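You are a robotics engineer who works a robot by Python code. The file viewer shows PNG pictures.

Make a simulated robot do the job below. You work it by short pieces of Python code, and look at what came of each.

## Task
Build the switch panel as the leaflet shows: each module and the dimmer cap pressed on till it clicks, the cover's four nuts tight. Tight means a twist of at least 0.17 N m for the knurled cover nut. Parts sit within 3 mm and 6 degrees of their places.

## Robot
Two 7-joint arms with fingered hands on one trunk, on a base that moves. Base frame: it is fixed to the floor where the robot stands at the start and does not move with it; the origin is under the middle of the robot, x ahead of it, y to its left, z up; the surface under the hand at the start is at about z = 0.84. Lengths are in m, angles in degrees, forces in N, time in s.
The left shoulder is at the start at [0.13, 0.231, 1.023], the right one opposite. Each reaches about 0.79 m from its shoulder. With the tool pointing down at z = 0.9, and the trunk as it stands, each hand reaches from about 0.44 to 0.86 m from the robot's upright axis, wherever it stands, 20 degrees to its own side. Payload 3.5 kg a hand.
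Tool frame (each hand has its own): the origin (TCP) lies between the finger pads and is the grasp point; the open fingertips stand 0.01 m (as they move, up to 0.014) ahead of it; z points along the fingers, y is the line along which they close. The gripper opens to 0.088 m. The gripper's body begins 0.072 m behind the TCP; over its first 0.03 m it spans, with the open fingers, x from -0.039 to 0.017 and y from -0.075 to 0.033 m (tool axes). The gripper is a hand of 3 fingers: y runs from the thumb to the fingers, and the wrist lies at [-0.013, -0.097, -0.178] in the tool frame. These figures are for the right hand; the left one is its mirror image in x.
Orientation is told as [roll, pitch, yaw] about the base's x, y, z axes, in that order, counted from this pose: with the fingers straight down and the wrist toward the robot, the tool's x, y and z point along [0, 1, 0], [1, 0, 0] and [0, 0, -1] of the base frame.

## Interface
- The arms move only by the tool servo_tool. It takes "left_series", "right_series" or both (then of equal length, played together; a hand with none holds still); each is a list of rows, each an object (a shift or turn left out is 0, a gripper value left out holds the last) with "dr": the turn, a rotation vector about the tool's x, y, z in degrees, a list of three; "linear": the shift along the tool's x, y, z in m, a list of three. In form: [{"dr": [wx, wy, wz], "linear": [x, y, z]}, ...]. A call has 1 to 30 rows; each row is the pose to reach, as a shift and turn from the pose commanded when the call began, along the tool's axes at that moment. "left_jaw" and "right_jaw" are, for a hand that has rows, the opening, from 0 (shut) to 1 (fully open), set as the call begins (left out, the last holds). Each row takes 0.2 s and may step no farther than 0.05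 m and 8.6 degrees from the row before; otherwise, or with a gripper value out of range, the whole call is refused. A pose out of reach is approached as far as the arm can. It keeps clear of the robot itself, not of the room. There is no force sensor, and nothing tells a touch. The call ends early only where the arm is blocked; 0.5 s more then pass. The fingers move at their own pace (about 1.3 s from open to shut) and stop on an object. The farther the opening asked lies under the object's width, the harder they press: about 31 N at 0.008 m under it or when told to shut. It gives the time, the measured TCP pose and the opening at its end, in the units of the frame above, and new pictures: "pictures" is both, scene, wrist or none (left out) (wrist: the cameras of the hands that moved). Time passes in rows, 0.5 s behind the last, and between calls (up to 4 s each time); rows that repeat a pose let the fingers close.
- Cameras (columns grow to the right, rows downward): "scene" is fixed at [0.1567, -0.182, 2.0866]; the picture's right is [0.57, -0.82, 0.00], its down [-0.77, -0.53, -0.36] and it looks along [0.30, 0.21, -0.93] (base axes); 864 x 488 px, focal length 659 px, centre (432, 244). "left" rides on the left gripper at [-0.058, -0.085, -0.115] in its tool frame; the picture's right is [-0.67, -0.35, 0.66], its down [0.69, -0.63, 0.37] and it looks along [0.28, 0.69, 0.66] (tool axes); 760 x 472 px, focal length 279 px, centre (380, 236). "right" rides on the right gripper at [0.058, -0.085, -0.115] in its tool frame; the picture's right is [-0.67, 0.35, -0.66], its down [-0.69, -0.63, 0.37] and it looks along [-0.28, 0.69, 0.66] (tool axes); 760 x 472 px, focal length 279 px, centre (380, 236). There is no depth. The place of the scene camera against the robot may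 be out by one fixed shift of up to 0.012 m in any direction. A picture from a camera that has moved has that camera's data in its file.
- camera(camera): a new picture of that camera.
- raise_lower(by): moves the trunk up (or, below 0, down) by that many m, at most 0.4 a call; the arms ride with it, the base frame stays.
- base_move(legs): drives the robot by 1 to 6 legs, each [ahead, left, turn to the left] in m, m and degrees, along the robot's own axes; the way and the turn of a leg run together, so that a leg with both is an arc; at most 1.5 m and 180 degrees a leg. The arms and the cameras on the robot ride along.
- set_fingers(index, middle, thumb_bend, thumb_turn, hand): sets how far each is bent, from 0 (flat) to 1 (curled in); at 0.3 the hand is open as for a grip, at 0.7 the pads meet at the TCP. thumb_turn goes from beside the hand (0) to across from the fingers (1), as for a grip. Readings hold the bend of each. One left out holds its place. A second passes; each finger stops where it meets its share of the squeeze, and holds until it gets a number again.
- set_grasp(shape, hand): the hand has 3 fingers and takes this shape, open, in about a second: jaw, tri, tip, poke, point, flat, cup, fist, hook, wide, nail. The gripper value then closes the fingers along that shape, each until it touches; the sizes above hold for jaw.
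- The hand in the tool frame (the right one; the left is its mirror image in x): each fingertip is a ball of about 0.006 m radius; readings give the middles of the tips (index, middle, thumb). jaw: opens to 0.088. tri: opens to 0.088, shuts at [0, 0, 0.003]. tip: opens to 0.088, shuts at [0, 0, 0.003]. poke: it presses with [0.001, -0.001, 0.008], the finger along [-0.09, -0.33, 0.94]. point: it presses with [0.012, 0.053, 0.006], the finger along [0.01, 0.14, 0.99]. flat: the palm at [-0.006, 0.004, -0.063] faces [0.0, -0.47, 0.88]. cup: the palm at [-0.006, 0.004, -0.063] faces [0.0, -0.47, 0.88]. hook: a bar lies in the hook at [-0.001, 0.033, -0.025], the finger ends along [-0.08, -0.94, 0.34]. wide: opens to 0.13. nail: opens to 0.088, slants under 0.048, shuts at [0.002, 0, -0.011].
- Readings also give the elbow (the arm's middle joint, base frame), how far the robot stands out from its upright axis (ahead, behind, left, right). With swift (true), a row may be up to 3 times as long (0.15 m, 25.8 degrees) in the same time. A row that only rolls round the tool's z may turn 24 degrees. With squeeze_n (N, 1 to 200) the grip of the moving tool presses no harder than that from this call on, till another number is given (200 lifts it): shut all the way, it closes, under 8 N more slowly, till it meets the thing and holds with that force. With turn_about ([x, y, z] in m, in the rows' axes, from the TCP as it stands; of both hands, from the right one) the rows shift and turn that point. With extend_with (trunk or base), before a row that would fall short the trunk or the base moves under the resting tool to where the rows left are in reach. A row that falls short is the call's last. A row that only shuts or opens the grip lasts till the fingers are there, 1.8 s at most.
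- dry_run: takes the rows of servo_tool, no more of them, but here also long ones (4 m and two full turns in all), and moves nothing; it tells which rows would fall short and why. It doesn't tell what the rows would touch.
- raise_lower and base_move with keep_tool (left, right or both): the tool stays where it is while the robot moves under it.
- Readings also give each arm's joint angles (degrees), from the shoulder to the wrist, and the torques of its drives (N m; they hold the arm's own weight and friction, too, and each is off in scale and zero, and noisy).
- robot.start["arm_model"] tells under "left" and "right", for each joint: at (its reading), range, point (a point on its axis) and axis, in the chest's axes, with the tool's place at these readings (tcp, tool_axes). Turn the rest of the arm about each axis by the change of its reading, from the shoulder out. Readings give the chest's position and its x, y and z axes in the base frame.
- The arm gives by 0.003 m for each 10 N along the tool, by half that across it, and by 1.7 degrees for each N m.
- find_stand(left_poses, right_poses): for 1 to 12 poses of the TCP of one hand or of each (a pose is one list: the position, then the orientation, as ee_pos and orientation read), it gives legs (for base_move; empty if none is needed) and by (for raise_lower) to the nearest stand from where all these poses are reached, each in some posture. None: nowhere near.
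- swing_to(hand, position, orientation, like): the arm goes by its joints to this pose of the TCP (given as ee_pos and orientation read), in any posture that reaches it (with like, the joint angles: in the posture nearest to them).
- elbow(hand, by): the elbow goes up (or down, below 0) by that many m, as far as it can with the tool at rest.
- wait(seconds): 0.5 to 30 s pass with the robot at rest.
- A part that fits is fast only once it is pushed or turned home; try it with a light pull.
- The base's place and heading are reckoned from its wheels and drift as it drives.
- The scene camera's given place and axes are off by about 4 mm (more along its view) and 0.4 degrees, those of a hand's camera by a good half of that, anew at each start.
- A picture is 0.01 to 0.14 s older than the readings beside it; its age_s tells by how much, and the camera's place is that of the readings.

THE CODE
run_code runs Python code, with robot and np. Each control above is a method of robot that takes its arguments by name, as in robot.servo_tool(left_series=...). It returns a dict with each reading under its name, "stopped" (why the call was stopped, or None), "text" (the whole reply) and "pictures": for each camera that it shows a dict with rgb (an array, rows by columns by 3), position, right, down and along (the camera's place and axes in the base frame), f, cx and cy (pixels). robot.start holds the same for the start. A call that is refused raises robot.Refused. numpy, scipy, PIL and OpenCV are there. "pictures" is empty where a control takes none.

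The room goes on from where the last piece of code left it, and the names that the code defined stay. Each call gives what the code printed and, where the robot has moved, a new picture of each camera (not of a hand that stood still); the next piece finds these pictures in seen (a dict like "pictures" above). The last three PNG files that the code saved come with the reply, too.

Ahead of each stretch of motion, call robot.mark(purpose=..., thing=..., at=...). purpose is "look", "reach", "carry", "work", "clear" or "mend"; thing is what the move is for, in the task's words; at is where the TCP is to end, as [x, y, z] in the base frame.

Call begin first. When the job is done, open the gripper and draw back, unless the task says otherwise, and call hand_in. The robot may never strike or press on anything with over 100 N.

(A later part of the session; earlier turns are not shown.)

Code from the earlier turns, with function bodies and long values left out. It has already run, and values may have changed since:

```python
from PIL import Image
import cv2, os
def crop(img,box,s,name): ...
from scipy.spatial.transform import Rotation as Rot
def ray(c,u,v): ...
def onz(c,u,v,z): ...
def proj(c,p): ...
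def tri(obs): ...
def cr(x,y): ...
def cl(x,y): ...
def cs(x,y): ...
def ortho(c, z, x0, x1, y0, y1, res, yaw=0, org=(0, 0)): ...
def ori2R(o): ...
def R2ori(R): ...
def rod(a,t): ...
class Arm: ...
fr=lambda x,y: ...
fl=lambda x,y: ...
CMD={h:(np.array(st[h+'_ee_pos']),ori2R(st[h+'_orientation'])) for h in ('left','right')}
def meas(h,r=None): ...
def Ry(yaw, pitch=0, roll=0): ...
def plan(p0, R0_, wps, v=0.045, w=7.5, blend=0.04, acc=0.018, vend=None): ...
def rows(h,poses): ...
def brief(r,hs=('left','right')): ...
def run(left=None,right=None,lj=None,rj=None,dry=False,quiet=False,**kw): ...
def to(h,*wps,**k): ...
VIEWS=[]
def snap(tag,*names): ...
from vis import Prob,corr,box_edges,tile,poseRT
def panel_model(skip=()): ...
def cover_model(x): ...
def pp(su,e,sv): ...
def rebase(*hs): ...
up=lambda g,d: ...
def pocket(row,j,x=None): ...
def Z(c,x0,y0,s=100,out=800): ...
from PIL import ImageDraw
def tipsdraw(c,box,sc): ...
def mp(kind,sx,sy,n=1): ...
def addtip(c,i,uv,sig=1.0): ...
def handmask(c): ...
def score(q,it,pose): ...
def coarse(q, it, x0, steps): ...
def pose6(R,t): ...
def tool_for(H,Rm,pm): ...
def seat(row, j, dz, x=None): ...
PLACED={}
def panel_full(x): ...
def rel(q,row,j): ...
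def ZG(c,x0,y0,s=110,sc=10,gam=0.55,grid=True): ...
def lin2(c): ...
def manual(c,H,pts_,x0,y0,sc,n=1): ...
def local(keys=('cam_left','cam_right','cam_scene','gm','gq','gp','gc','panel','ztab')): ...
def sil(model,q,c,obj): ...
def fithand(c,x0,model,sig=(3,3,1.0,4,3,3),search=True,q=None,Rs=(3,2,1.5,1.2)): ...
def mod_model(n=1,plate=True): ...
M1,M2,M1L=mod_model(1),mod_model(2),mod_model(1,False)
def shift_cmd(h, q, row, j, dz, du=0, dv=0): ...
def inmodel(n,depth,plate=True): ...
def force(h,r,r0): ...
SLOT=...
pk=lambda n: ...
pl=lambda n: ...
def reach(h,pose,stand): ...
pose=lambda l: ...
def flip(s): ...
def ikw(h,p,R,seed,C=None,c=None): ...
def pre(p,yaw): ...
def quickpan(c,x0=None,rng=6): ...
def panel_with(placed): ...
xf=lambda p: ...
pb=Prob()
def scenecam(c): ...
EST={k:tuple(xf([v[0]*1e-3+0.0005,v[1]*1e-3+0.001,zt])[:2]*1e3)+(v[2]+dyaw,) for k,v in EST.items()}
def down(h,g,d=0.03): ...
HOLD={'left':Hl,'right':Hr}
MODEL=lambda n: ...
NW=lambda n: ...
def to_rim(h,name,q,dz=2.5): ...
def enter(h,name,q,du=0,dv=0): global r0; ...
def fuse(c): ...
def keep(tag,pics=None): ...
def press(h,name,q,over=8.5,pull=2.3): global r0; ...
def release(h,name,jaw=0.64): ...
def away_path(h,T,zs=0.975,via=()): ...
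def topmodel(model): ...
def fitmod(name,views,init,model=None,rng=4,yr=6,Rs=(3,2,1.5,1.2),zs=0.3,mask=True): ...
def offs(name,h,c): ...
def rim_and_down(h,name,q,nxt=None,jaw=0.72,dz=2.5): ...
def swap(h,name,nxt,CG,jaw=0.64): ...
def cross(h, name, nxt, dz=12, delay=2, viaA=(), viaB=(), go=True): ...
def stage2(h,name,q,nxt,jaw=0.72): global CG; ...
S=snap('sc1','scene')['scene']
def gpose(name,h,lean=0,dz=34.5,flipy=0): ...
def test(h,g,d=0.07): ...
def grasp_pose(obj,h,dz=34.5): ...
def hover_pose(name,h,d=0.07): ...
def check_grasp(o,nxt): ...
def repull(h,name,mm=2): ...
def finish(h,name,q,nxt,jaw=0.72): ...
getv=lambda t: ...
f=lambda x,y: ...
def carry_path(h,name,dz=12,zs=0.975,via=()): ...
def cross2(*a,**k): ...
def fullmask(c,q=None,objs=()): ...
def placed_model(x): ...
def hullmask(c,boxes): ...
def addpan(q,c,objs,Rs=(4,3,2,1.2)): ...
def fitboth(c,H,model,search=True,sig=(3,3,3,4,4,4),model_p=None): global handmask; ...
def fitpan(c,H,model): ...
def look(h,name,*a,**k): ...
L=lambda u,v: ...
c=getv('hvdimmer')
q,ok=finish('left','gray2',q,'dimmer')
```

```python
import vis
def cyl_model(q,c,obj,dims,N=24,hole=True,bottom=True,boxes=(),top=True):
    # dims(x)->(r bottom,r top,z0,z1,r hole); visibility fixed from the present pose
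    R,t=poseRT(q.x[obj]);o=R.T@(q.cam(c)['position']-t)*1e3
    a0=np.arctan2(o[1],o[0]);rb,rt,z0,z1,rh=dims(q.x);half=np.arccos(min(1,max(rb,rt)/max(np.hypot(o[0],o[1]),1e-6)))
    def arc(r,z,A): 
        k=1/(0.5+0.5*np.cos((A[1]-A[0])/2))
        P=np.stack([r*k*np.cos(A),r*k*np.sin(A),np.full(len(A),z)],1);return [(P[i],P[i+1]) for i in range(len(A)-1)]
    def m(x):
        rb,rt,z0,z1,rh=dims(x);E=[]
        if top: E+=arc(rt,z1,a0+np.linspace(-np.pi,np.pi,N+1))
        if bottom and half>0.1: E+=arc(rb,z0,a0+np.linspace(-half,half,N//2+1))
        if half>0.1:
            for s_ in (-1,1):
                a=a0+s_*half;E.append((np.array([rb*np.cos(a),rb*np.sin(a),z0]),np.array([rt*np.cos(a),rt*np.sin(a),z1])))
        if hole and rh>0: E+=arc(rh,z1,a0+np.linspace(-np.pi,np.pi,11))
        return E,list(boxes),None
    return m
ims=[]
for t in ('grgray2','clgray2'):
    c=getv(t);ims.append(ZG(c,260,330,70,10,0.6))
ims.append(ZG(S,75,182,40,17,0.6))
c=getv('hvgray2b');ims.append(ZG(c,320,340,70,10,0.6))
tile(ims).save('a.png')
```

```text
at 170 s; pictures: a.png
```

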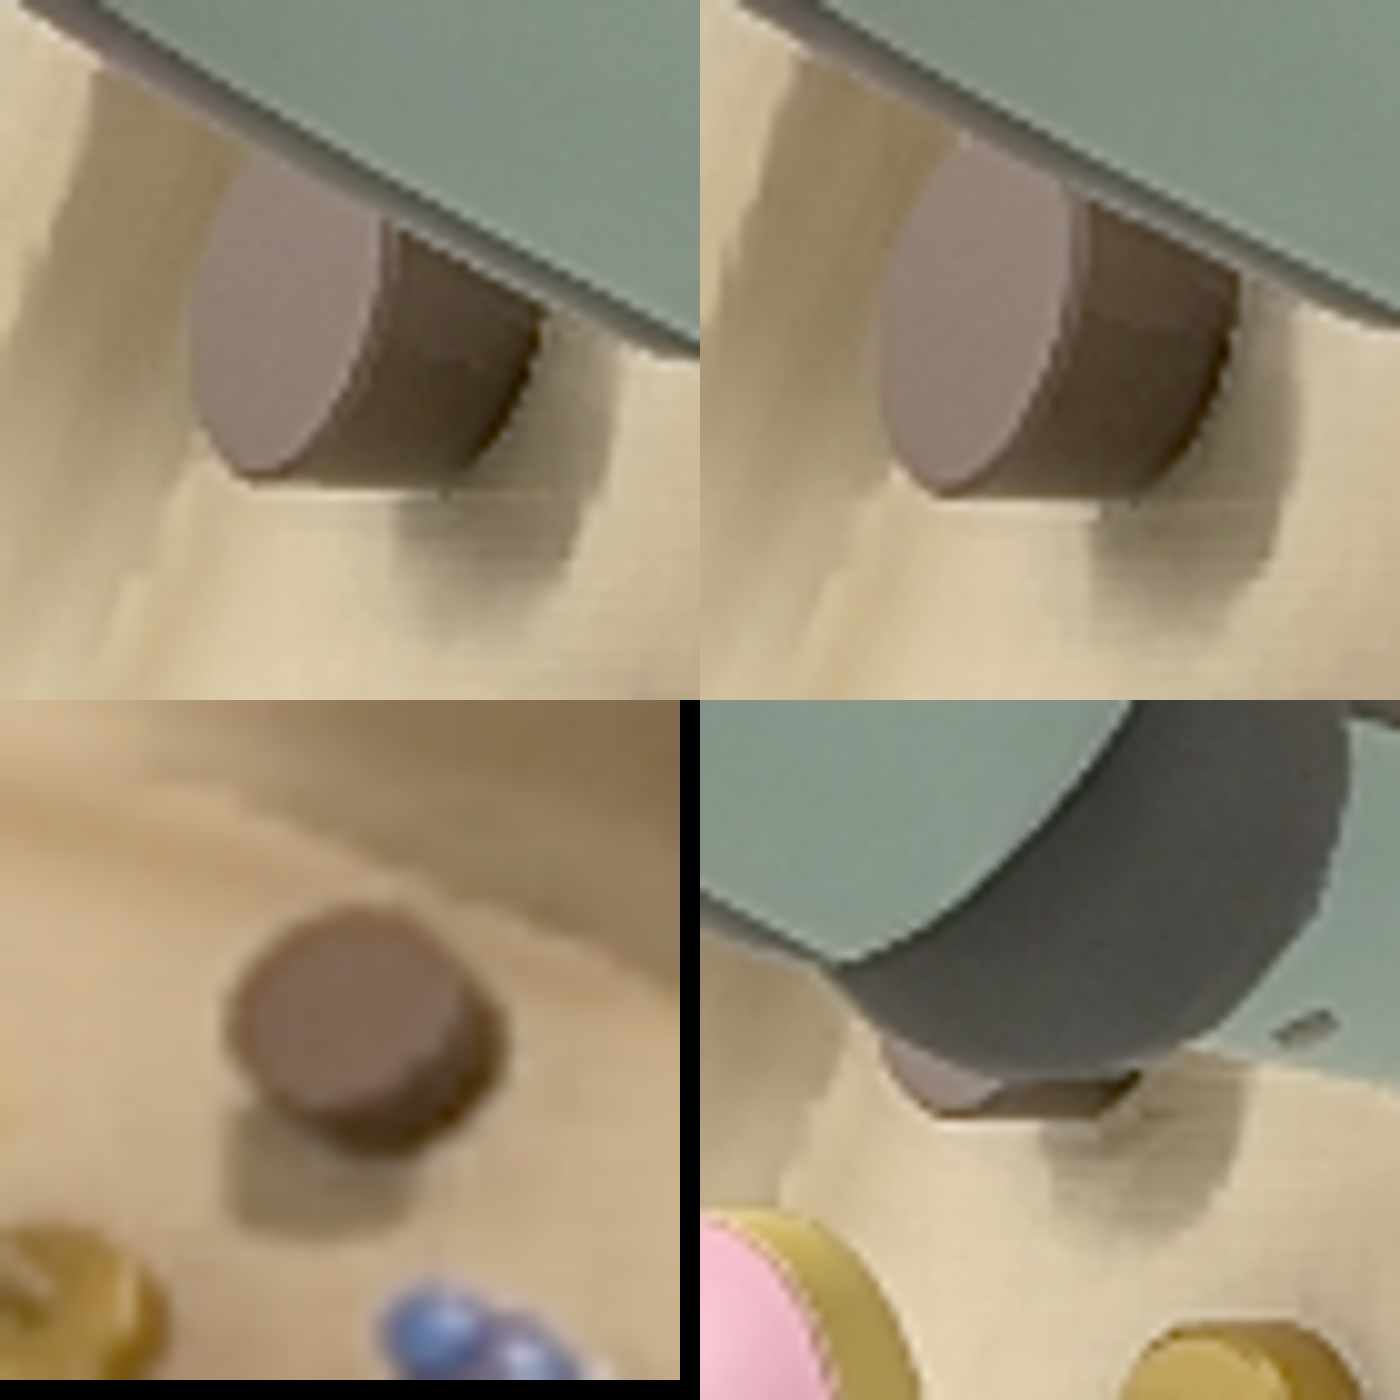

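```python
c=getv('clgray2');cc=pb.cam(c)
p_,e_=tri([(cc,260+27.5,330+31.5),(S,75+345/17,182+(1010-700)/17)]);print(p_,e_)
qc=local();qc.var('cap',[p_[0]*1e3,p_[1]*1e3,pb.x['ztab'][0],0],[5,5,0.2,0.01]);qc.var('gcap',[13,p_[2]*1e3-pb.x['ztab'][0]],[3,4])
capd=lambda x:(x['gcap'][0],x['gcap'][0]-0.3,0,x['gcap'][1],0)
for t in ('grgray2','clgray2'):
    c=getv(t);m=np.zeros((472,760),np.uint8);cv2.fillPoly(m,[np.array([[255,326],[335,372],[335,300]],np.int32)],1)
    qc.add(c,'cap',cyl_model(qc,c,'cap',capd),mask=m>0)
qc.fit(['cap','gcap'],(4,3,2,1.5));qc.report(['cap','gcap'])
tile([qc.around(getv(t),'cap',70,600,8) for t in ('grgray2','clgray2')]).save('a.png')
pb.x['cap']=qc.x['cap'].copy();pb.x['gcap']=qc.x['gcap'].copy()
# neighbours
c=getv('clgray2');cc=pb.cam(c)
print('umb top',tri([(cc,225,432),(S,63,206)]))
print('umb base',tri([(cc,310,425),(S,77.5,217)]))
print('blue head',onz(S,102,221,0.883),'blue2',onz(S,52.5,251,0.883))
print('cap in scene',onz(S,75+345/17,182+310/17,(pb.x['ztab'][0]+pb.x['gcap'][1])*1e-3))
im=Image.fromarray(ortho(S,0.8626,0.10,0.40,0.55,0.85,0.0003));d=ImageDraw.Draw(im)
for x in np.arange(0.1,0.41,0.05): d.line([0,(0.4-x)/0.0003,1000,(0.4-x)/0.0003],fill=(255,255,255));d.text((3,(0.4-x)/0.0003+2),'%.2f'%x)
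for y in np.arange(0.55,0.86,0.05): d.line([(0.85-y)/0.0003,0,(0.85-y)/0.0003,1000],fill=(255,255,255));d.text(((0.85-y)/0.0003+2,2),'%.2f'%y)
im.save('b.png')
```

```text
[0.2417 0.7276 0.8532] [array([ 1.5, -1.4]), array([-0.8, -0.3])]
cap [239.68 725.71 842.62   0.  ] +- [0.49 0.35 0.2  0.01]
gcap [12.62 15.23] +- [0.32 0.29]
   left grgray2 cap n 24 med 0.29
   left clgray2 cap n 18 med 0.8
umb top (array([0.1928, 0.7323, 0.9033]), [array([ 1.1, -1.6]), array([-0.5, -0.1])])
umb base (array([0.1947, 0.7363, 0.8425]), [array([ 0.8, -1. ]), array([-0.4, -0.1])])
blue head [0.2156 0.6601 0.883 ] blue2 [0.1151 0.6918 0.883 ]
cap in scene [0.2418 0.7224 0.8579]
at 170 s; pictures: a.png, b.png
```

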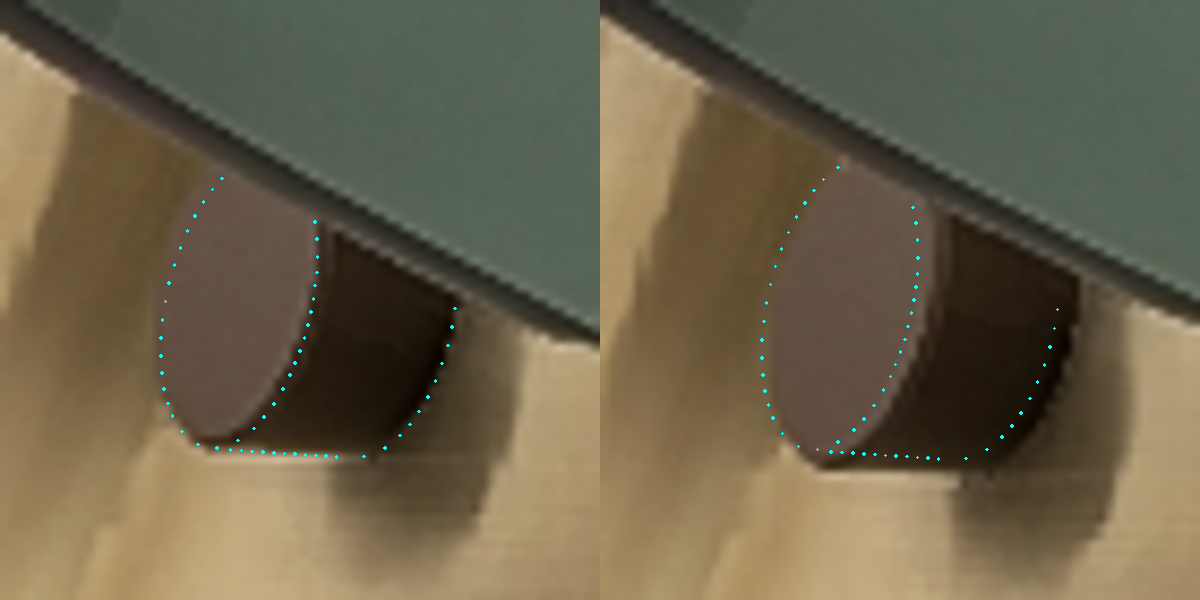

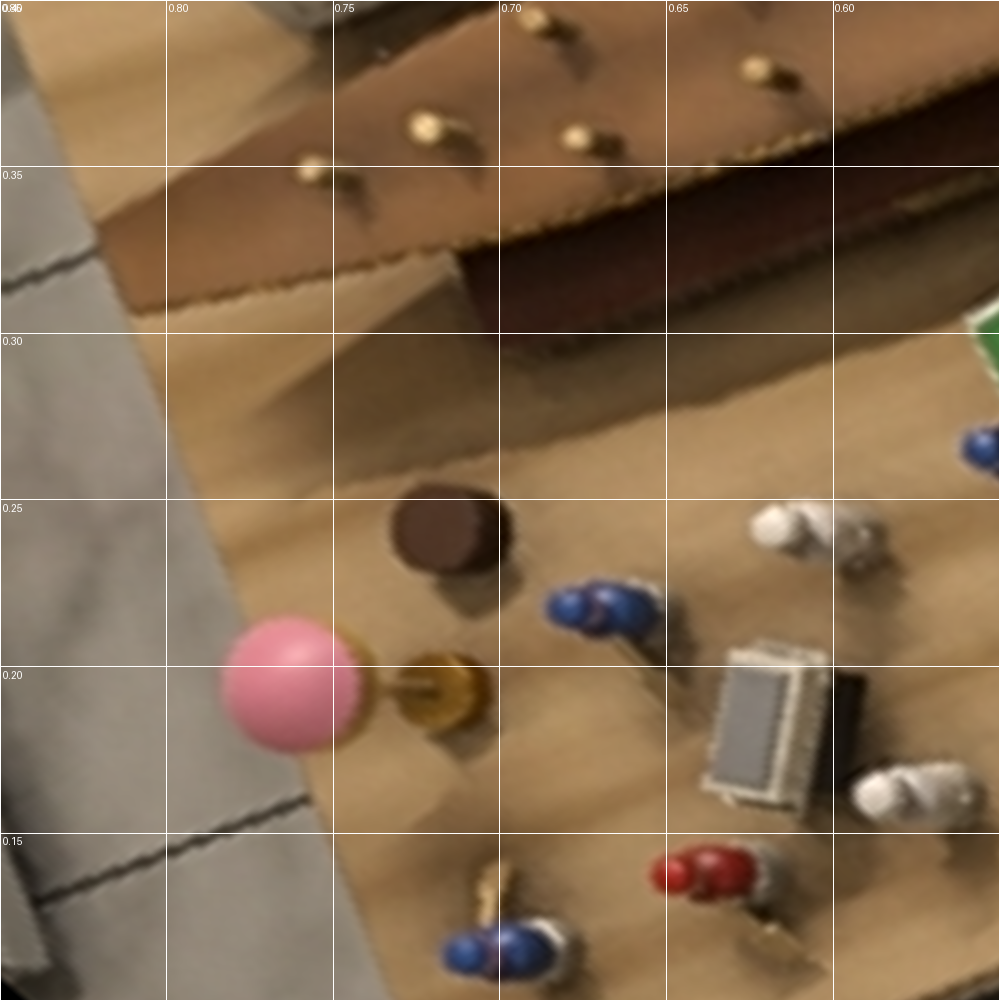

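```python
def cap_pose(x,yaw,h='left',dz=13.5):
    R=Ry(yaw,0,0);c=np.array([x[0],x[1],pb.x['ztab'][0]+dz])*1e-3
    return c+R[:,0]*(0.0015 if h=='right' else -0.0015)+R[:,1]*0.001,R
gC=cap_pose(pb.x['cap'],85)
rebase()
print(test('left',gC,0.075))
q=cross2('right','dimmer',up(gC,0.075),dz=20,delay=2)
```

```text
15 every row is in reach
23 rows; every row is in reach
left fingertips at the last pose, as now bent (base frame): [[0.249, 0.76, 0.928], [0.235, 0.761, 0.927], [0.238, 0.692, 0.928]]
right fingertips at the last pose, as now bent (base frame): [[0.547, -0.086, 0.943], [0.553, -0.1, 0.942], [0.504, -0.111, 0.943]]
left t 175.5 pos [0.2423 0.7259 0.9304] ori [-0.1, 0.1, 85.0] w 0.0583 err mm [ 1.  -0.7 -0.7] q [110.6, 91.3, -95.1, 55.0, 101.6, -82.0, 79.6]
right t 175.5 pos [ 0.5302 -0.0993  0.9452] ori [-0.6, -0.5, 22.6] w 0.0321 err mm [-0.1  1.5 -2.5] q [99.8, 77.7, -57.5, 115.1, 102.3, -97.9, 89.9]
left joints allow a turn about the tool's z of: [60.0, -30.0]
right joints allow a turn about the tool's z of: [100.0, -110.0]
held [ 525.42 -102.53  911.24   21.33   -0.33    0.05] +- [0.16 0.09 0.22 0.12 0.17 0.13]
   right hovdimmer held n 143 med 0.16
  tips in part frame [[25.8, 7.3, 31.4], [26.7, -8.7, 31.5], [-22.6, 0.6, 29.7]]
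pan [466.42 -52.75 892.38  21.14  -0.09   0.36] +- [0.03 0.06 0.06 0.02 0.06 0.06]
   right hovdimmer pan n 25 med 0.29
   right hovdimmer pan n 694 med 0.28
part vs pocket: u,v,z mm [ 0.04  1.13 18.99] roll,pitch,yaw [-0.24 -0.31  0.19]
  H [-0.7 -5.3 33.6] [ 0.4  0.5 -1.3]
at 175 s; pictures: scene, right, left, a.png, c.png
```

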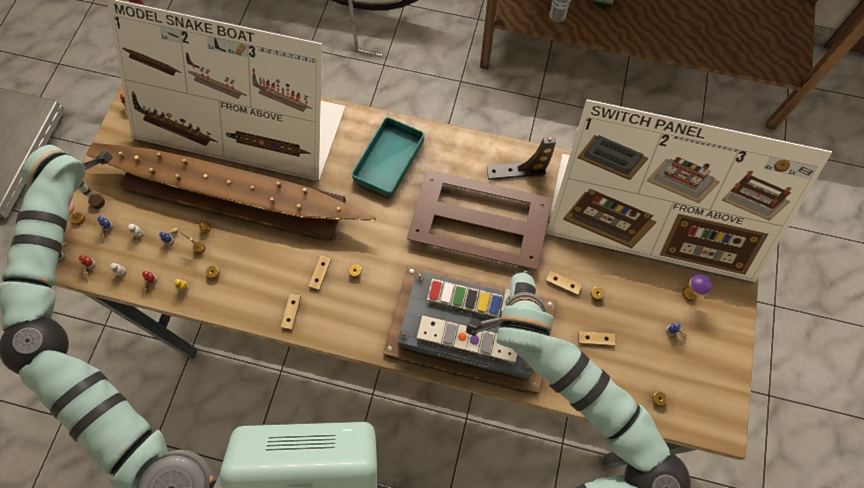

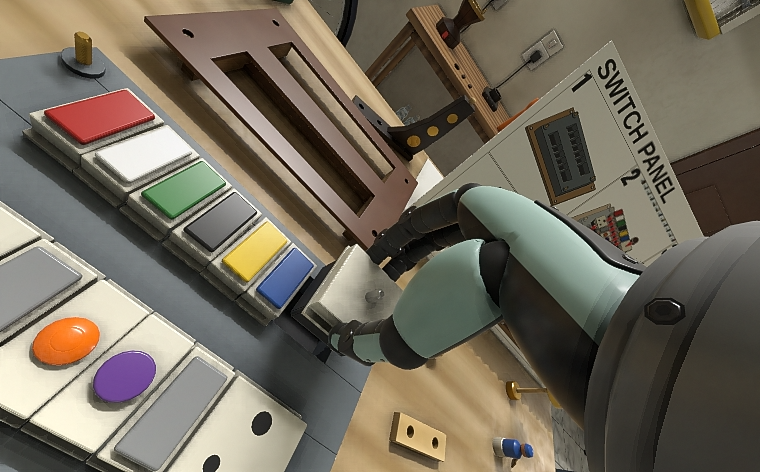

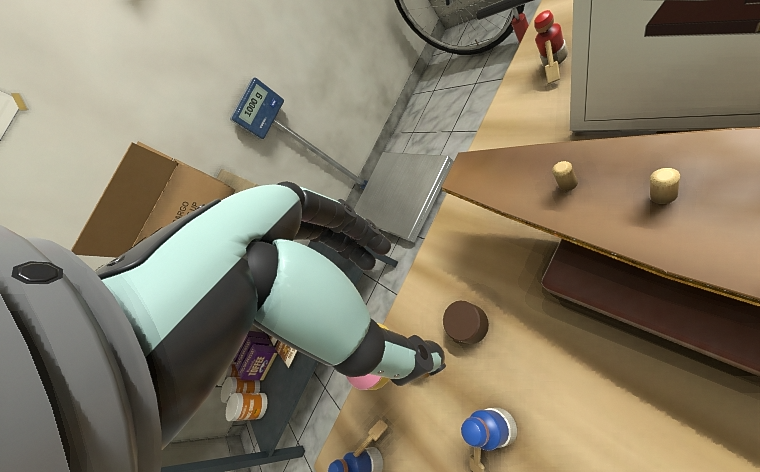

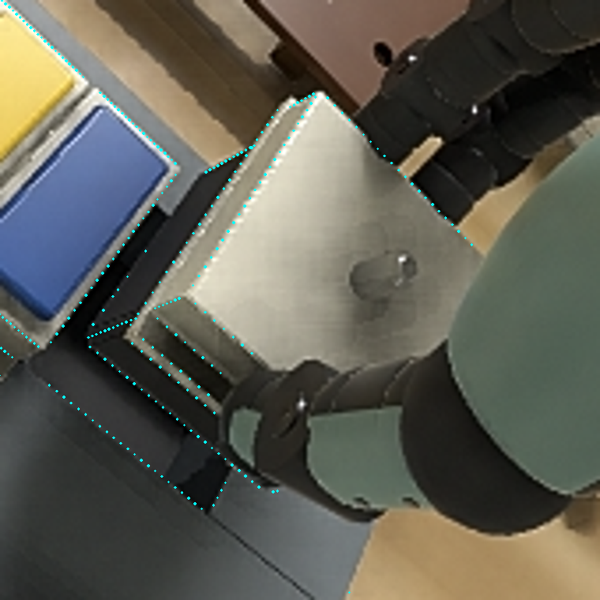

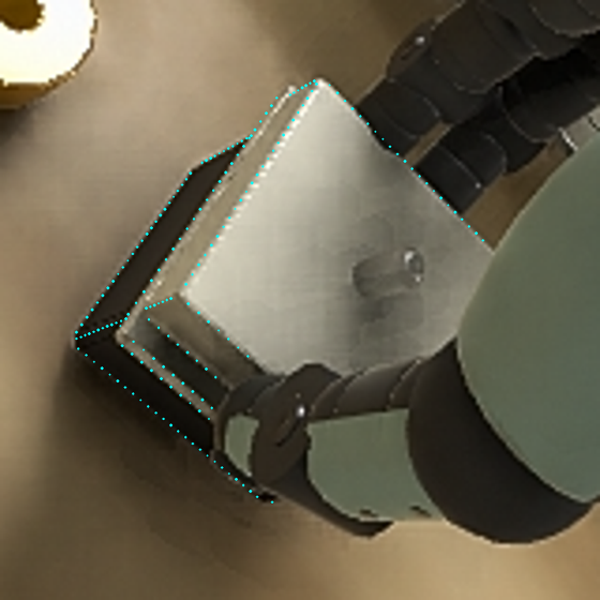

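```python
qD=q
c=snap('hvcap','left')['left'];cc=pb.cam(c)
def fitcyl(c,name,x0,dimk,dims,free_dims=False,mask=None,rng=4,sig=(5,5,0.3,0.001),Rs=(3,2,1.5,1.2),dsig=(1,1.5,1),q=None):
    q=q or local();q.var(name,x0,sig);q.var(dimk,pb.x[dimk],dsig[:len(pb.x[dimk])])
    q.add(c,name,cyl_model(q,c,name,dims),mask=mask);it=q.items[-1]
    if rng:
        s=np.arange(-rng,rng+.1,1.0);e=np.eye(len(x0));coarse(q,it,q.x[name],[(e[0],s),(e[1],s)]);it['model']=cyl_model(q,c,name,dims)
    fr=[name]+([dimk] if free_dims else []);q.fit(fr,Rs);q.report(fr);return q
qc=fitcyl(c,'cap',np.r_[pb.x['cap'][:2],pb.x['ztab'][0],0],'gcap',capd,True)
a=qc.around(c,'cap',80,700,8)
# umbrella canopy rim (radius fitted) from the two left views
c1=pb.cam(getv('hvgray2b'));c2=pb.cam(getv('clgray2'))
for nm,cx_,pts in (('hv',c1,[(329,391),(341,415),(336,445),(322,459)]),('cl',c2,[(240,390),(254,410),(248,445),(236,464)])):
    print(nm,[onz(cx_,u,v,0.899).round(4).tolist() for u,v in pts])
print('now',[onz(cc,u,v,0.899).round(4).tolist() for u,v in [(389,380),(380,389),(365,391)]])
tile([a,ZG(c,330,310,100,7,0.8)]).save('a.png')
```

```text
cap [240.19 724.58 842.63  -0.  ] +- [0.14 0.19 0.3  0.  ]
gcap [14.17 13.5 ] +- [0.1  0.44]
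   left hvcap cap n 38 med 0.1
hv [[0.2052, 0.7161, 0.899], [0.1847, 0.7133, 0.899], [0.1732, 0.7264, 0.899], [0.1743, 0.7423, 0.899]]
cl [[0.2101, 0.7223, 0.899], [0.189, 0.7115, 0.899], [0.1766, 0.7206, 0.899], [0.1753, 0.733, 0.899]]
now [[0.1946, 0.7097, 0.899], [0.1861, 0.7096, 0.899], [0.175, 0.7154, 0.899]]
at 175 s; pictures: a.png
```

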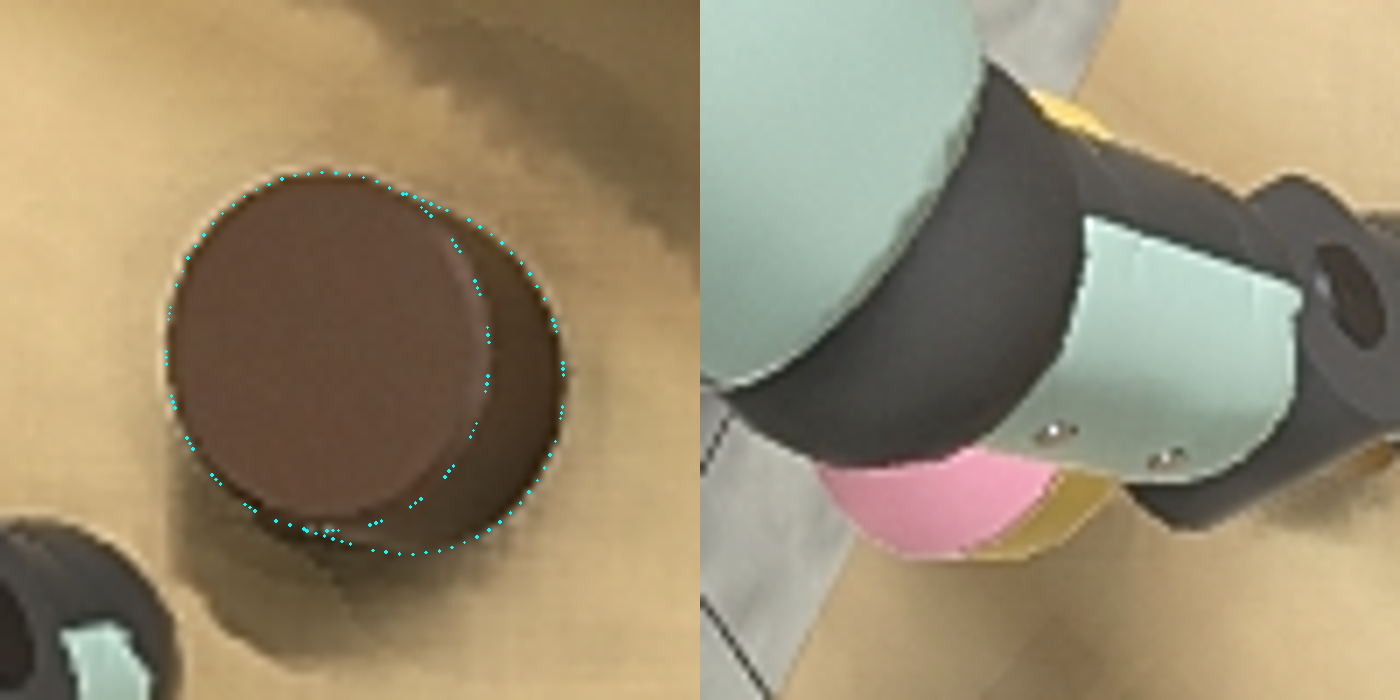

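```python
pb.x['cap']=qc.x['cap'].copy();pb.x['gcap']=np.array([14.1,14.3])
gC=cap_pose(pb.x['cap'],85)
rebase('left')
T=shift_cmd('right',qD,*SLOT['dimmer'],2.5)
robot.mark(purpose='carry',thing='dimmer module',at=T[0].tolist())
r=run(right=to('right',T,acc=0.004,vend=0.002,w=3),left=down('left',gC),lj=0.5)
c=snap('grcap','left')['left']
qc=fitcyl(c,'cap',np.r_[pb.x['cap'][:2],pb.x['ztab'][0],0],'gcap',capd,True,mask=handmask(c),rng=2,sig=(3,3,0.5,0.001),dsig=(0.3,1))
qc.around(c,'cap',130,700,8).save('c.png')
g2=cap_pose(qc.x['cap'],85);print('cap to go',(g2[0]-c['tcp'][0])*1e3)
h,name='right','dimmer'
q,H,d,e=look(h,name,'rim'+name,sig=(.7,.7,.7,1,1,1),save=True)
if max(abs(d[0]),abs(d[1]))>1.6 or np.abs(e).max()>3: print('NOT CENTRED')
else:
    HOLD[h]=H;q,d,F=enter(h,name,q)
    if F[2]<-4 or d[2]>-3.5: print('NOT ENTERED')
    else: ok=press(h,name,q);print('held',ok)
im=Image.open('b.png');im.resize((im.width*5//8,im.height*5//8)).save('b.png')
```

```text
left t 177.0 pos [0.2395 0.725  0.8573] ori [-0.1, 0.1, 85.0] w 0.0433 err mm [-2.3 -0.4  1.2] q [101.9, 90.6, -98.7, 59.2, 98.4, -70.0, 83.3]
right t 177.0 pos [ 0.5303 -0.1018  0.9305] ori [-0.2, -0.3, 22.0] w 0.0321 err mm [-0.5  0.2 -0.7] q [96.6, 77.6, -58.0, 115.8, 98.9, -95.2, 90.1]
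left joints allow a turn about the tool's z of: [70.0, -40.0]
right joints allow a turn about the tool's z of: [100.0, -110.0]
cap [239.33 725.43 842.66  -0.  ] +- [0.21 0.34 0.49 0.  ]
gcap [14.16 13.94] +- [0.08 0.18]
   left grcap cap n 47 med 0.12
cap to go [ 1.1976  1.0895 -1.5247]
held [ 525.87 -104.34  896.66   20.58   -0.25    0.31] +- [0.15 0.14 0.2  0.13 0.23 0.14]
   right rimdimmer held n 131 med 0.12
  tips in part frame [[25.9, 7.3, 31.2], [26.8, -8.7, 31.2], [-22.5, 0.5, 29.4]]
pan [466.78 -52.46 893.8   21.05  -0.07   0.33] +- [0.03 0.09 0.05 0.03 0.07 0.06]
   right rimdimmer pan n 12 med 0.78
   right rimdimmer pan n 701 med 0.3
part vs pocket: u,v,z mm [-0.43 -0.77  2.99] roll,pitch,yaw [-0.18 -0.02 -0.47]
  H [-0.9 -5.4 33.3] [-0.1  0.5 -1.4]
right t 178.1 pos [ 0.5293 -0.1006  0.9212] ori [-0.3, -0.2, 22.4] w 0.0319 err mm [-1.6  0.6 -1.5] q [95.5, 77.4, -58.2, 116.3, 97.5, -94.2, 89.9]
right joints allow a turn about the tool's z of: [100.0, -110.0]
force by hand N [ 2.   1.5 -2.4] dtau [-1.08  0.03 -0.52  0.04 -0.21  0.18  0.1 ]
pan [466.59 -52.77 893.31  21.01  -0.07   0.25] +- [0.04 0.09 0.05 0.03 0.07 0.05]
   right indimmer pan n 13 med 0.82
   right indimmer pan n 705 med 0.29
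part vs pocket: u,v,z mm [-0.35  0.43 -5.81] roll,pitch,yaw [-0.28  0.11 -0.  ]
right t 179.5 pos [ 0.5295 -0.1006  0.904 ] ori [0.1, -0.5, 22.4] w 0.0332 err mm [-1.8  1.1  7.6] q [92.5, 77.1, -58.3, 116.7, 93.7, -91.4, 89.6]
right joints allow a turn about the tool's z of: [100.0, -110.0]
force by hand N [ -2.6  -2.2 -15.3] dtau [-8.19 -1.1  -5.74  1.37  1.59 -0.26 -0.07]
pan [467.05 -53.74 895.25  21.09   0.04  -0.1 ] +- [0.05 0.13 0.06 0.04 0.07 0.05]
   right prdimmer pan n 363 med 0.2
part vs pocket: u,v,z mm [ -0.58   1.33 -24.44] roll,pitch,yaw [-0.06  0.13 -0.1 ]
right t 180.4 pos [ 0.5308 -0.101   0.9042] ori [0.1, 0.1, 22.5] w 0.0323 err mm [-0.5  0.7 -4.5] q [93.3, 77.3, -58.3, 116.7, 95.2, -92.3, 89.7]
right joints allow a turn about the tool's z of: [100.0, -110.0]
force by hand N [-0.6 -2.7  5.9] dtau [ 2.99  1.79  1.31 -0.18 -0.56 -0.44 -0.03]
pan [467.01 -51.93 893.07  20.97  -0.14   0.32] +- [0.05 0.13 0.06 0.03 0.07 0.06]
   right pudimmer pan n 8 med 0.11
   right pudimmer pan n 714 med 0.33
part vs pocket: u,v,z mm [  0.13  -0.77 -21.91] roll,pitch,yaw [0.25 0.44 0.01]
held True
at 180 s; pictures: scene, right, left, c.png, a.png, b.png
```

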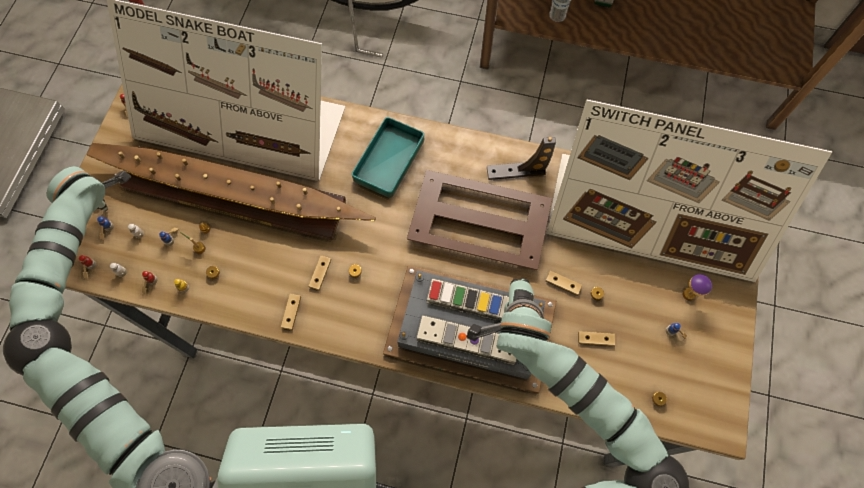

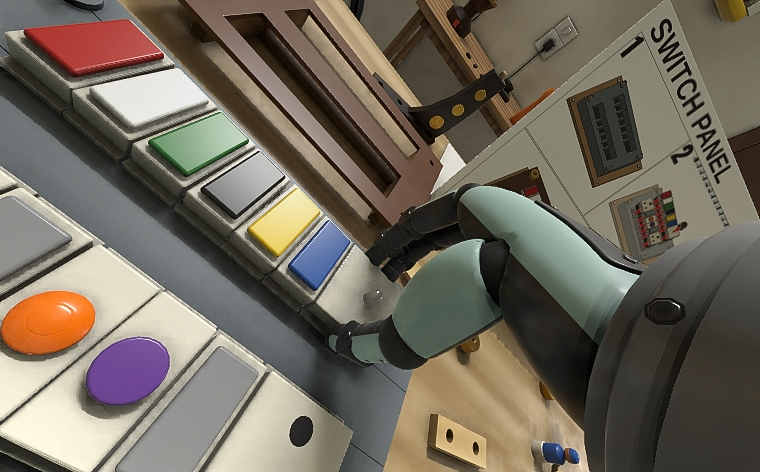

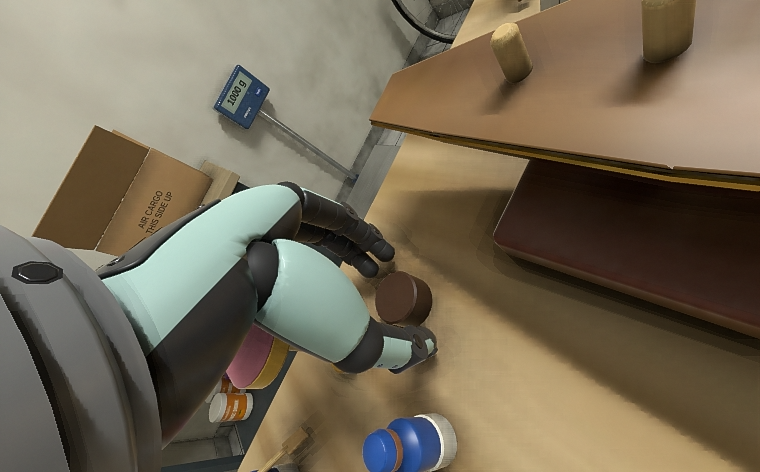

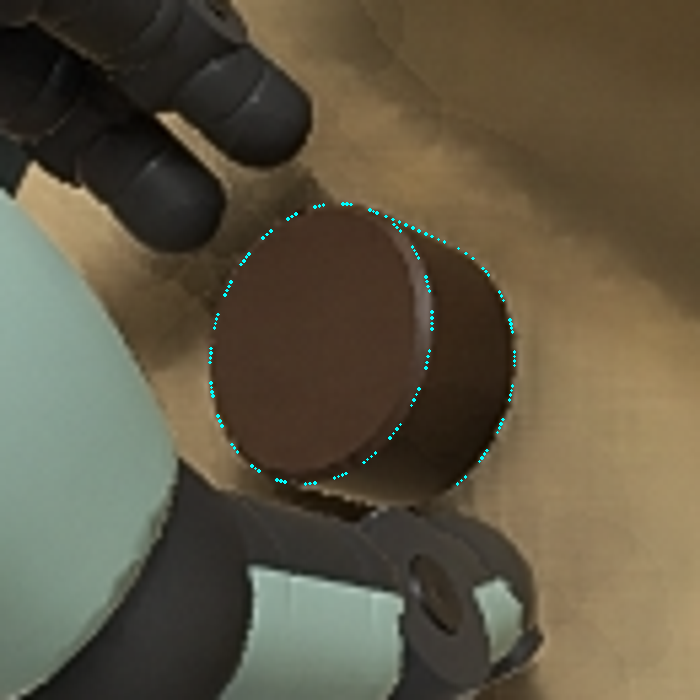

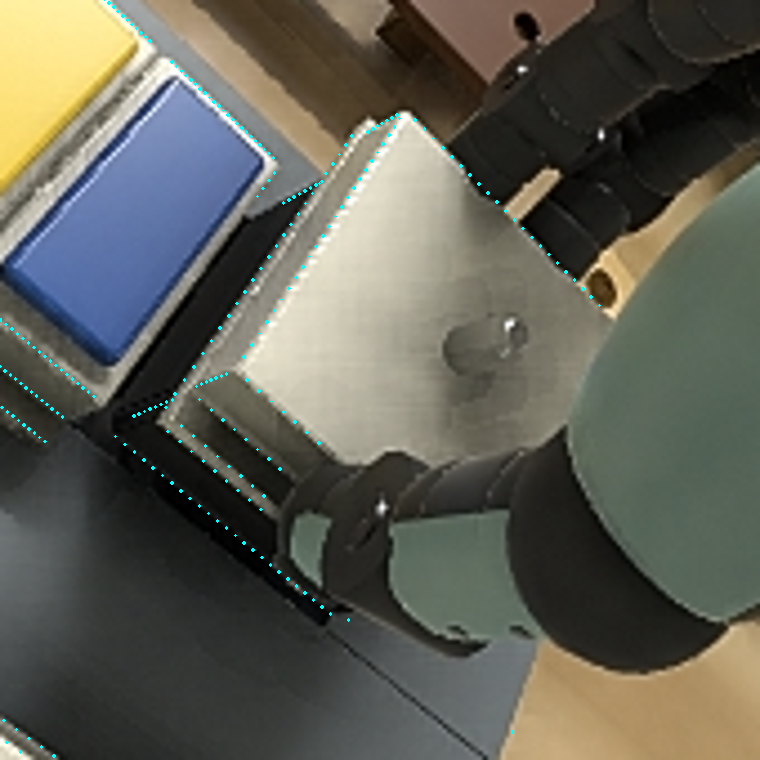

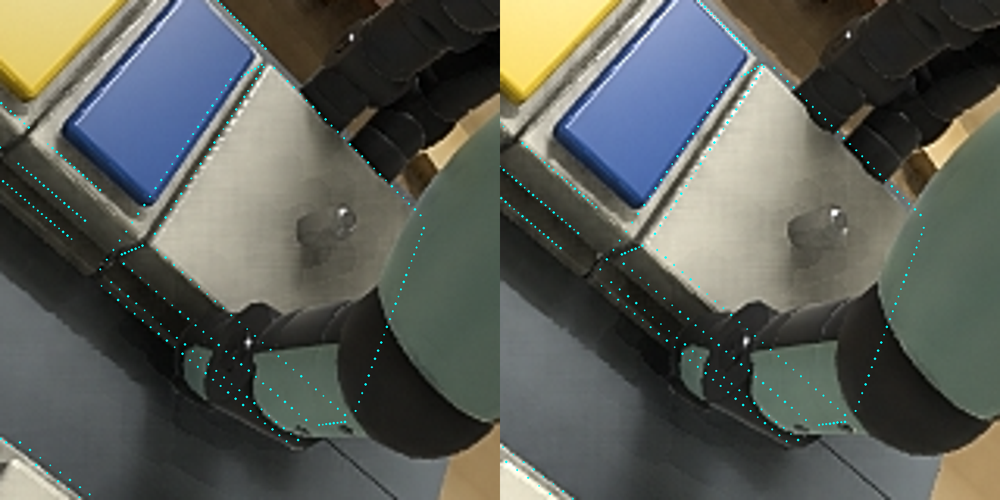

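```python
PLACED[SLOT['dimmer']]=2
robot.mark(purpose='reach',thing='dimmer cap',at=g2[0].tolist())
T=(CMD['left'][0]+(g2[0]-getv('grcap')['tcp'][0]),CMD['left'][1])
r=run(right=[CMD['right']]*6,rj=0.64,left=[T]*6,lj=0,squeeze_n=25);print(r['left_fingertips'])
V=snap('clcap','left','right');c=V['left']
pb.x['gcap']=np.array([14.15,14.0])
qc=fitcyl(c,'cap',np.r_[qc.x['cap'][:2],pb.x['ztab'][0],0,0,0],'gcap',capd,False,mask=handmask(c),rng=4,sig=(3,3,0.7,0.001,3,3))
qc.around(c,'cap',130,700,8).save('c.png')
R,t=poseRT(qc.x['cap']);p,Rt=c['tcp'];print('tips in cap frame',np.round(((p+c['tips']@Rt.T)-t)@R*1e3,1).tolist());HOLD['left']=(Rt.T@R,Rt.T@(t-p));print(HOLD['left'][1]*1e3)
```

```text
left t 182.1 pos [0.2427 0.7267 0.8554] ori [-0.1, 0.1, 85.0] w 0.0194 err mm [-0.3  0.2  0.8] q [101.6, 90.0, -98.5, 58.2, 98.6, -69.7, 82.8]
right t 182.1 pos [ 0.5299 -0.1011  0.907 ] ori [0.2, -0.1, 22.5] w 0.0578 err mm [-1.4  0.6 -1.7] q [93.5, 77.4, -58.2, 116.8, 95.4, -92.3, 89.7]
left joints allow a turn about the tool's z of: [70.0, -40.0]
right joints allow a turn about the tool's z of: [100.0, -110.0]
[[-0.0059, 0.0146, 0.0029], [0.0084, 0.0164, 0.0027], [-0.0015, -0.0154, 0.0016]]
cap [238.94 726.51 843.04   0.    -1.5    0.97] +- [0.2  0.48 0.58 0.   0.93 0.63]
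   left clcap cap n 27 med 0.07
tips in cap frame [[10.5, 13.8, 9.9], [-3.6, 16.8, 9.9], [3.4, -15.8, 10.4]]
[ 3.4558 -0.2909 12.2865]
at 182 s; pictures: scene, right, left, c.png
```

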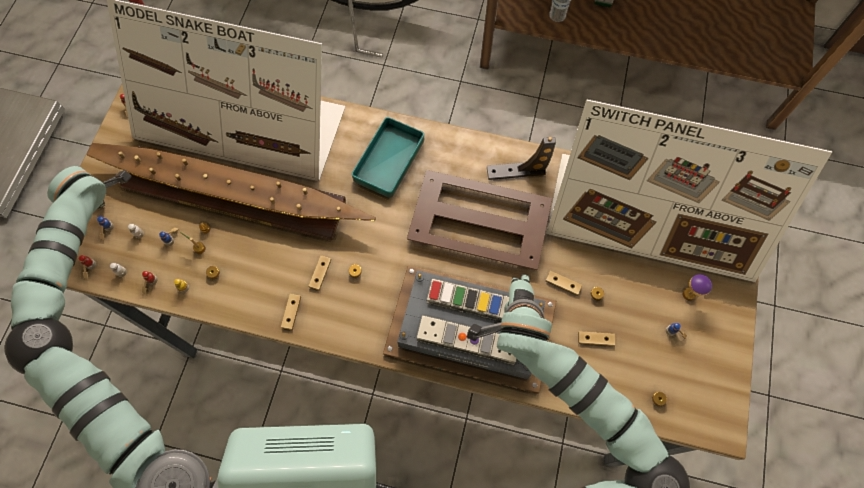

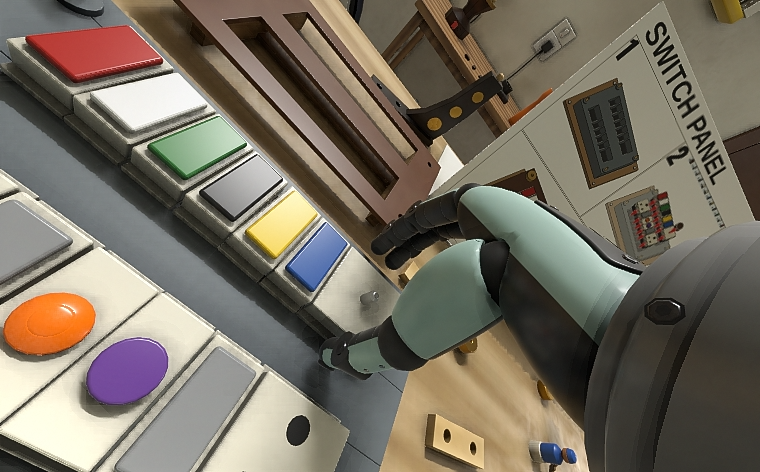

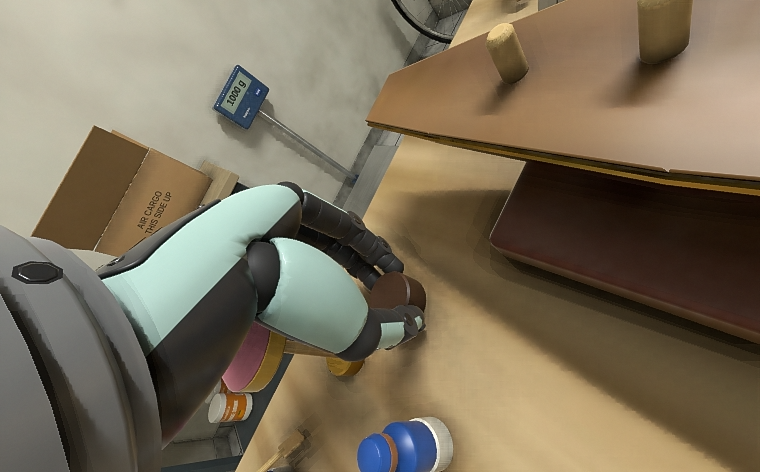

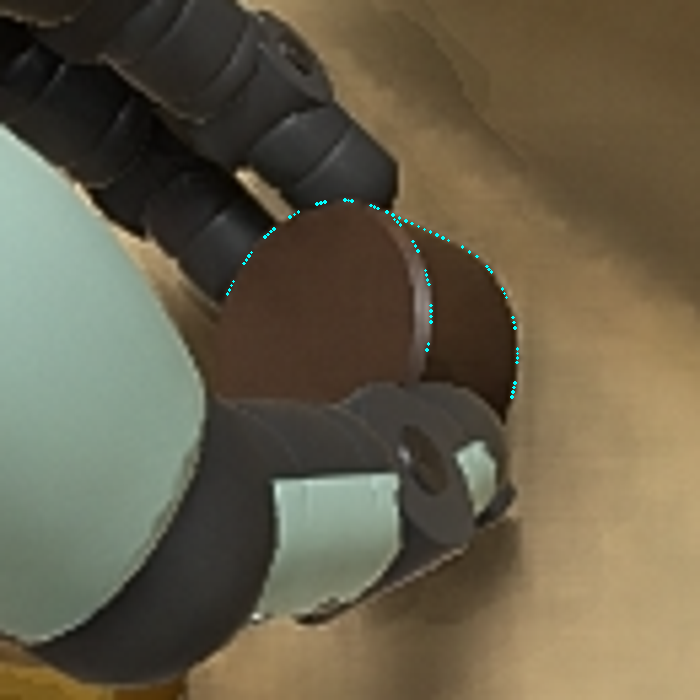

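```python
cR=V['right']
q=local();addpan(q,cR,[])
pd_=pocket(1,6);Rp,tp=poseRT(q.x['pan']);ztopm=pb.x['gm'];print('gm',pb.x['gm'],'gq',pb.x['gq'])
q.items=[]
q.var('shaft',pose6(Rp,tp+Rp@(pd_+[0,0,12.7])*1e-3),[1,1,0.2,.001,.001,.001]);q.var('gs',[2.7,9],[1,3])
q.add(cR,'shaft',cyl_model(q,cR,'shaft',lambda x:(x['gs'][0],x['gs'][0]*0.9,0,x['gs'][1],0),N=12))
q.fit(['shaft','gs'],(2,1.5));q.report(['shaft','gs']);print('shaft in panel',Rp.T@(poseRT(q.x['shaft'])[1]-tp)*1e3,pd_)
ims=[q.around(cR,'shaft',40,600,4)]
c2=getv('grdimmer');ims.append(ZG(c2,355,275,40,15,0.8))
c3=getv('pugray2');ims.append(ZG(c3,690,10,70,8,0.7));ims.append(ZG(getv('hovdimmer'),55,22,60,10,0.7))
tile(ims).save('a.png')
print([(v['tag'],v['name']) for v in VIEWS][-40:])
```

```text
pan [466.96 -52.3  892.14  20.98  -0.03   0.68] +- [0.06 0.13 0.09 0.04 0.08 0.08]
   right clcap pan n 7 med 0.18
   right clcap pan n 373 med 0.37
gm [36.6 17.8 23.1 48.6  3.  41.6 21.6 35.8 21.7] gq [33.8 16.   0.8  3.   0.3]
shaft [ 525.53 -103.58  904.41   20.98   -0.03    0.68] +- [0.27 0.12 0.2  0.   0.   0.  ]
gs [ 2.31 10.57] +- [0.1  0.31]
   right clcap shaft n 20 med 0.28
shaft in panel [ 36.1771 -68.8517  12.6704] [ 36.9232 -68.8752   0.    ]
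[('rimorange', 'right'), ('inorange', 'right'), ('prorange', 'right'), ('puorange', 'right'), ('clblack', 'left'), ('hovblack', 'left'), ('hvsocketR', 'right'), ('grsocketR', 'right'), ('rimblack', 'left'), ('inblack', 'left'), ('prblack', 'left'), ('publack', 'left'), ('clsocketR', 'right'), ('hovsocketR', 'right'), ('hvgray2', 'left'), ('hvgray2b', 'left'), ('sc149', 'scene'), ('grgray2', 'left'), ('rimsocketR', 'right'), ('insocketR', 'right'), ('prsocketR', 'right'), ('pusocketR', 'right'), ('clgray2', 'left'), ('hovgray2', 'left'), ('hvdimmer', 'right'), ('grdimmer', 'right'), ('rimgray2', 'left'), ('ingray2', 'left'), ('prgray2', 'left'), ('pugray2', 'left'), ('cldimmer', 'right'), ('hovdimmer', 'right'), ('hvcap', 'left'), ('grcap', 'left'), ('rimdimmer', 'right'), ('indimmer', 'right'), ('prdimmer', 'right'), ('pudimmer', 'right'), ('clcap', 'left'), ('clcap', 'right')]
at 182 s; pictures: a.png
```

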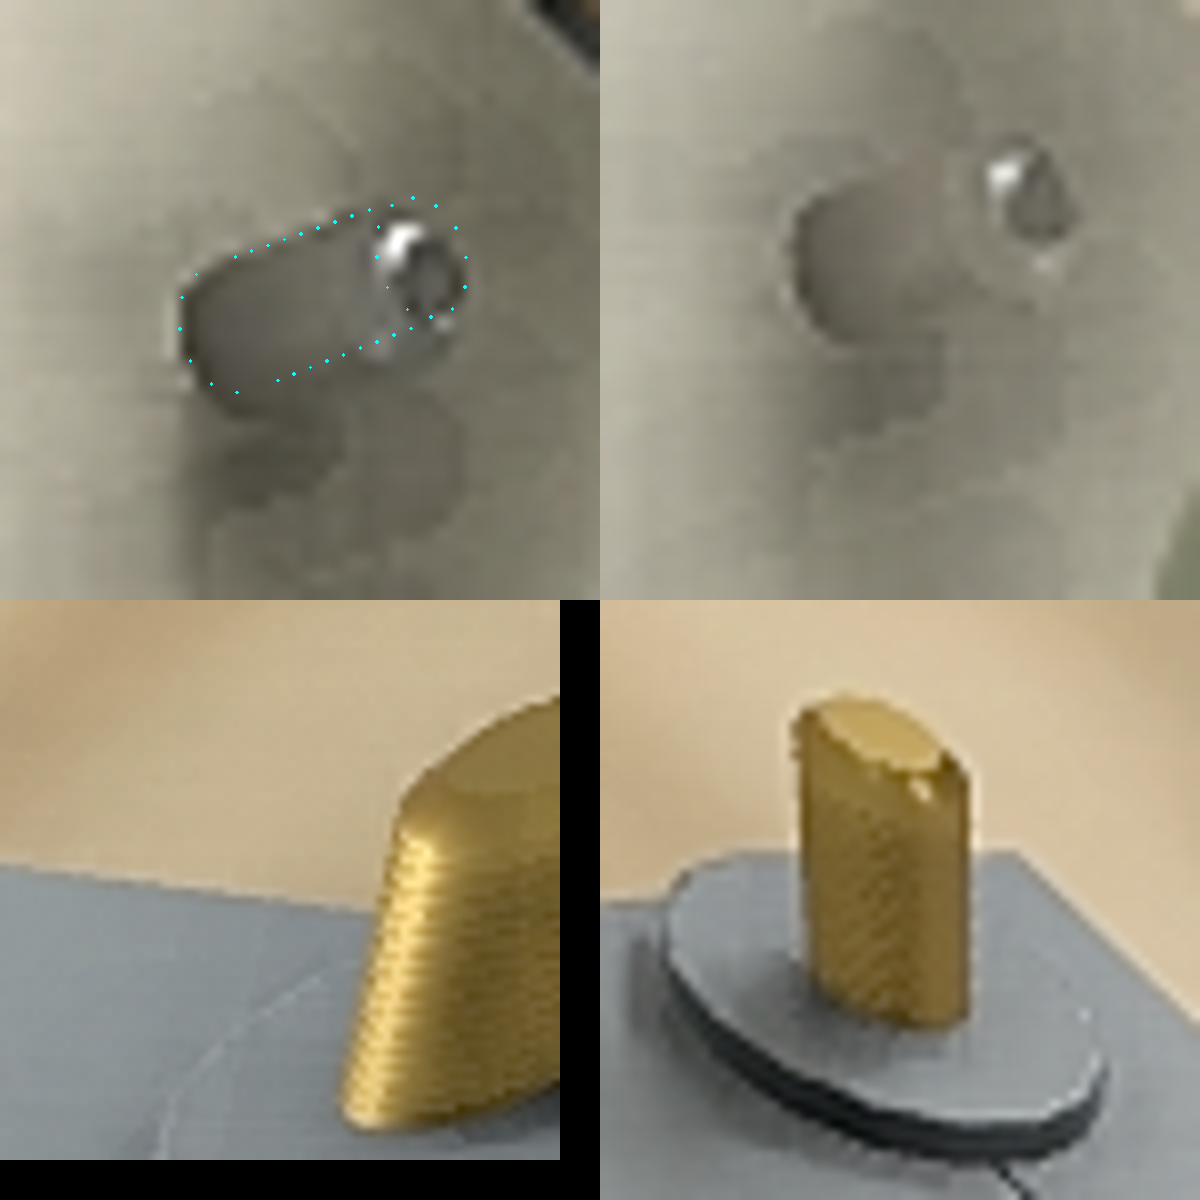

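```python
rebase()
Rp,tp=poseRT(pb.x['panel']);FACE=12.7
def over_pt(h,pt,yaw):
    # tool pose that puts the held round part upright with its bottom centre at pt
    Rh,th=HOLD[h];R=Ry(yaw,0,0);a=R@Rh[:,2];ax=np.cross(a,[0,0,1]);R=Rot.from_rotvec(ax).as_matrix()@R
    return np.array(pt)-R@th,R
shaft0=tp+Rp@(pocket(1,6)+[0,0,FACE])*1e-3
TL=over_pt('left',shaft0+[0,0,0.022],5)
p0=CMD['left'][0]
pl=to('left',(np.r_[p0[:2],0.975],None),(np.r_[TL[0][:2],0.98],TL[1]),TL,v=0.048,acc=0.012,vend=0.008,blend=0.035,w=8)
TR=(np.array([0.628,-0.285,0.945]),Ry(52,0,0))
pr=to('right',(np.r_[CMD['right'][0][:2],0.96],None),TR,v=0.04,acc=0.012,vend=0.012,blend=0.025,w=7)
print(len(pl),len(pr),TL[0],R2ori(TL[1]))
rr=run(left=pl,right=pr,dry=True)
```

```text
27 10 [ 0.5264 -0.1072  0.9406] [-0.8928 -1.4924  5.0116]
27 rows; every row is in reach
left fingertips at the last pose, as now bent (base frame): [[0.54, -0.112, 0.933], [0.541, -0.097, 0.933], [0.509, -0.11, 0.934]]
right fingertips at the last pose, as now bent (base frame): [[0.646, -0.255, 0.942], [0.657, -0.263, 0.941], [0.608, -0.312, 0.942]]
at 182 s; pictures: scene
```

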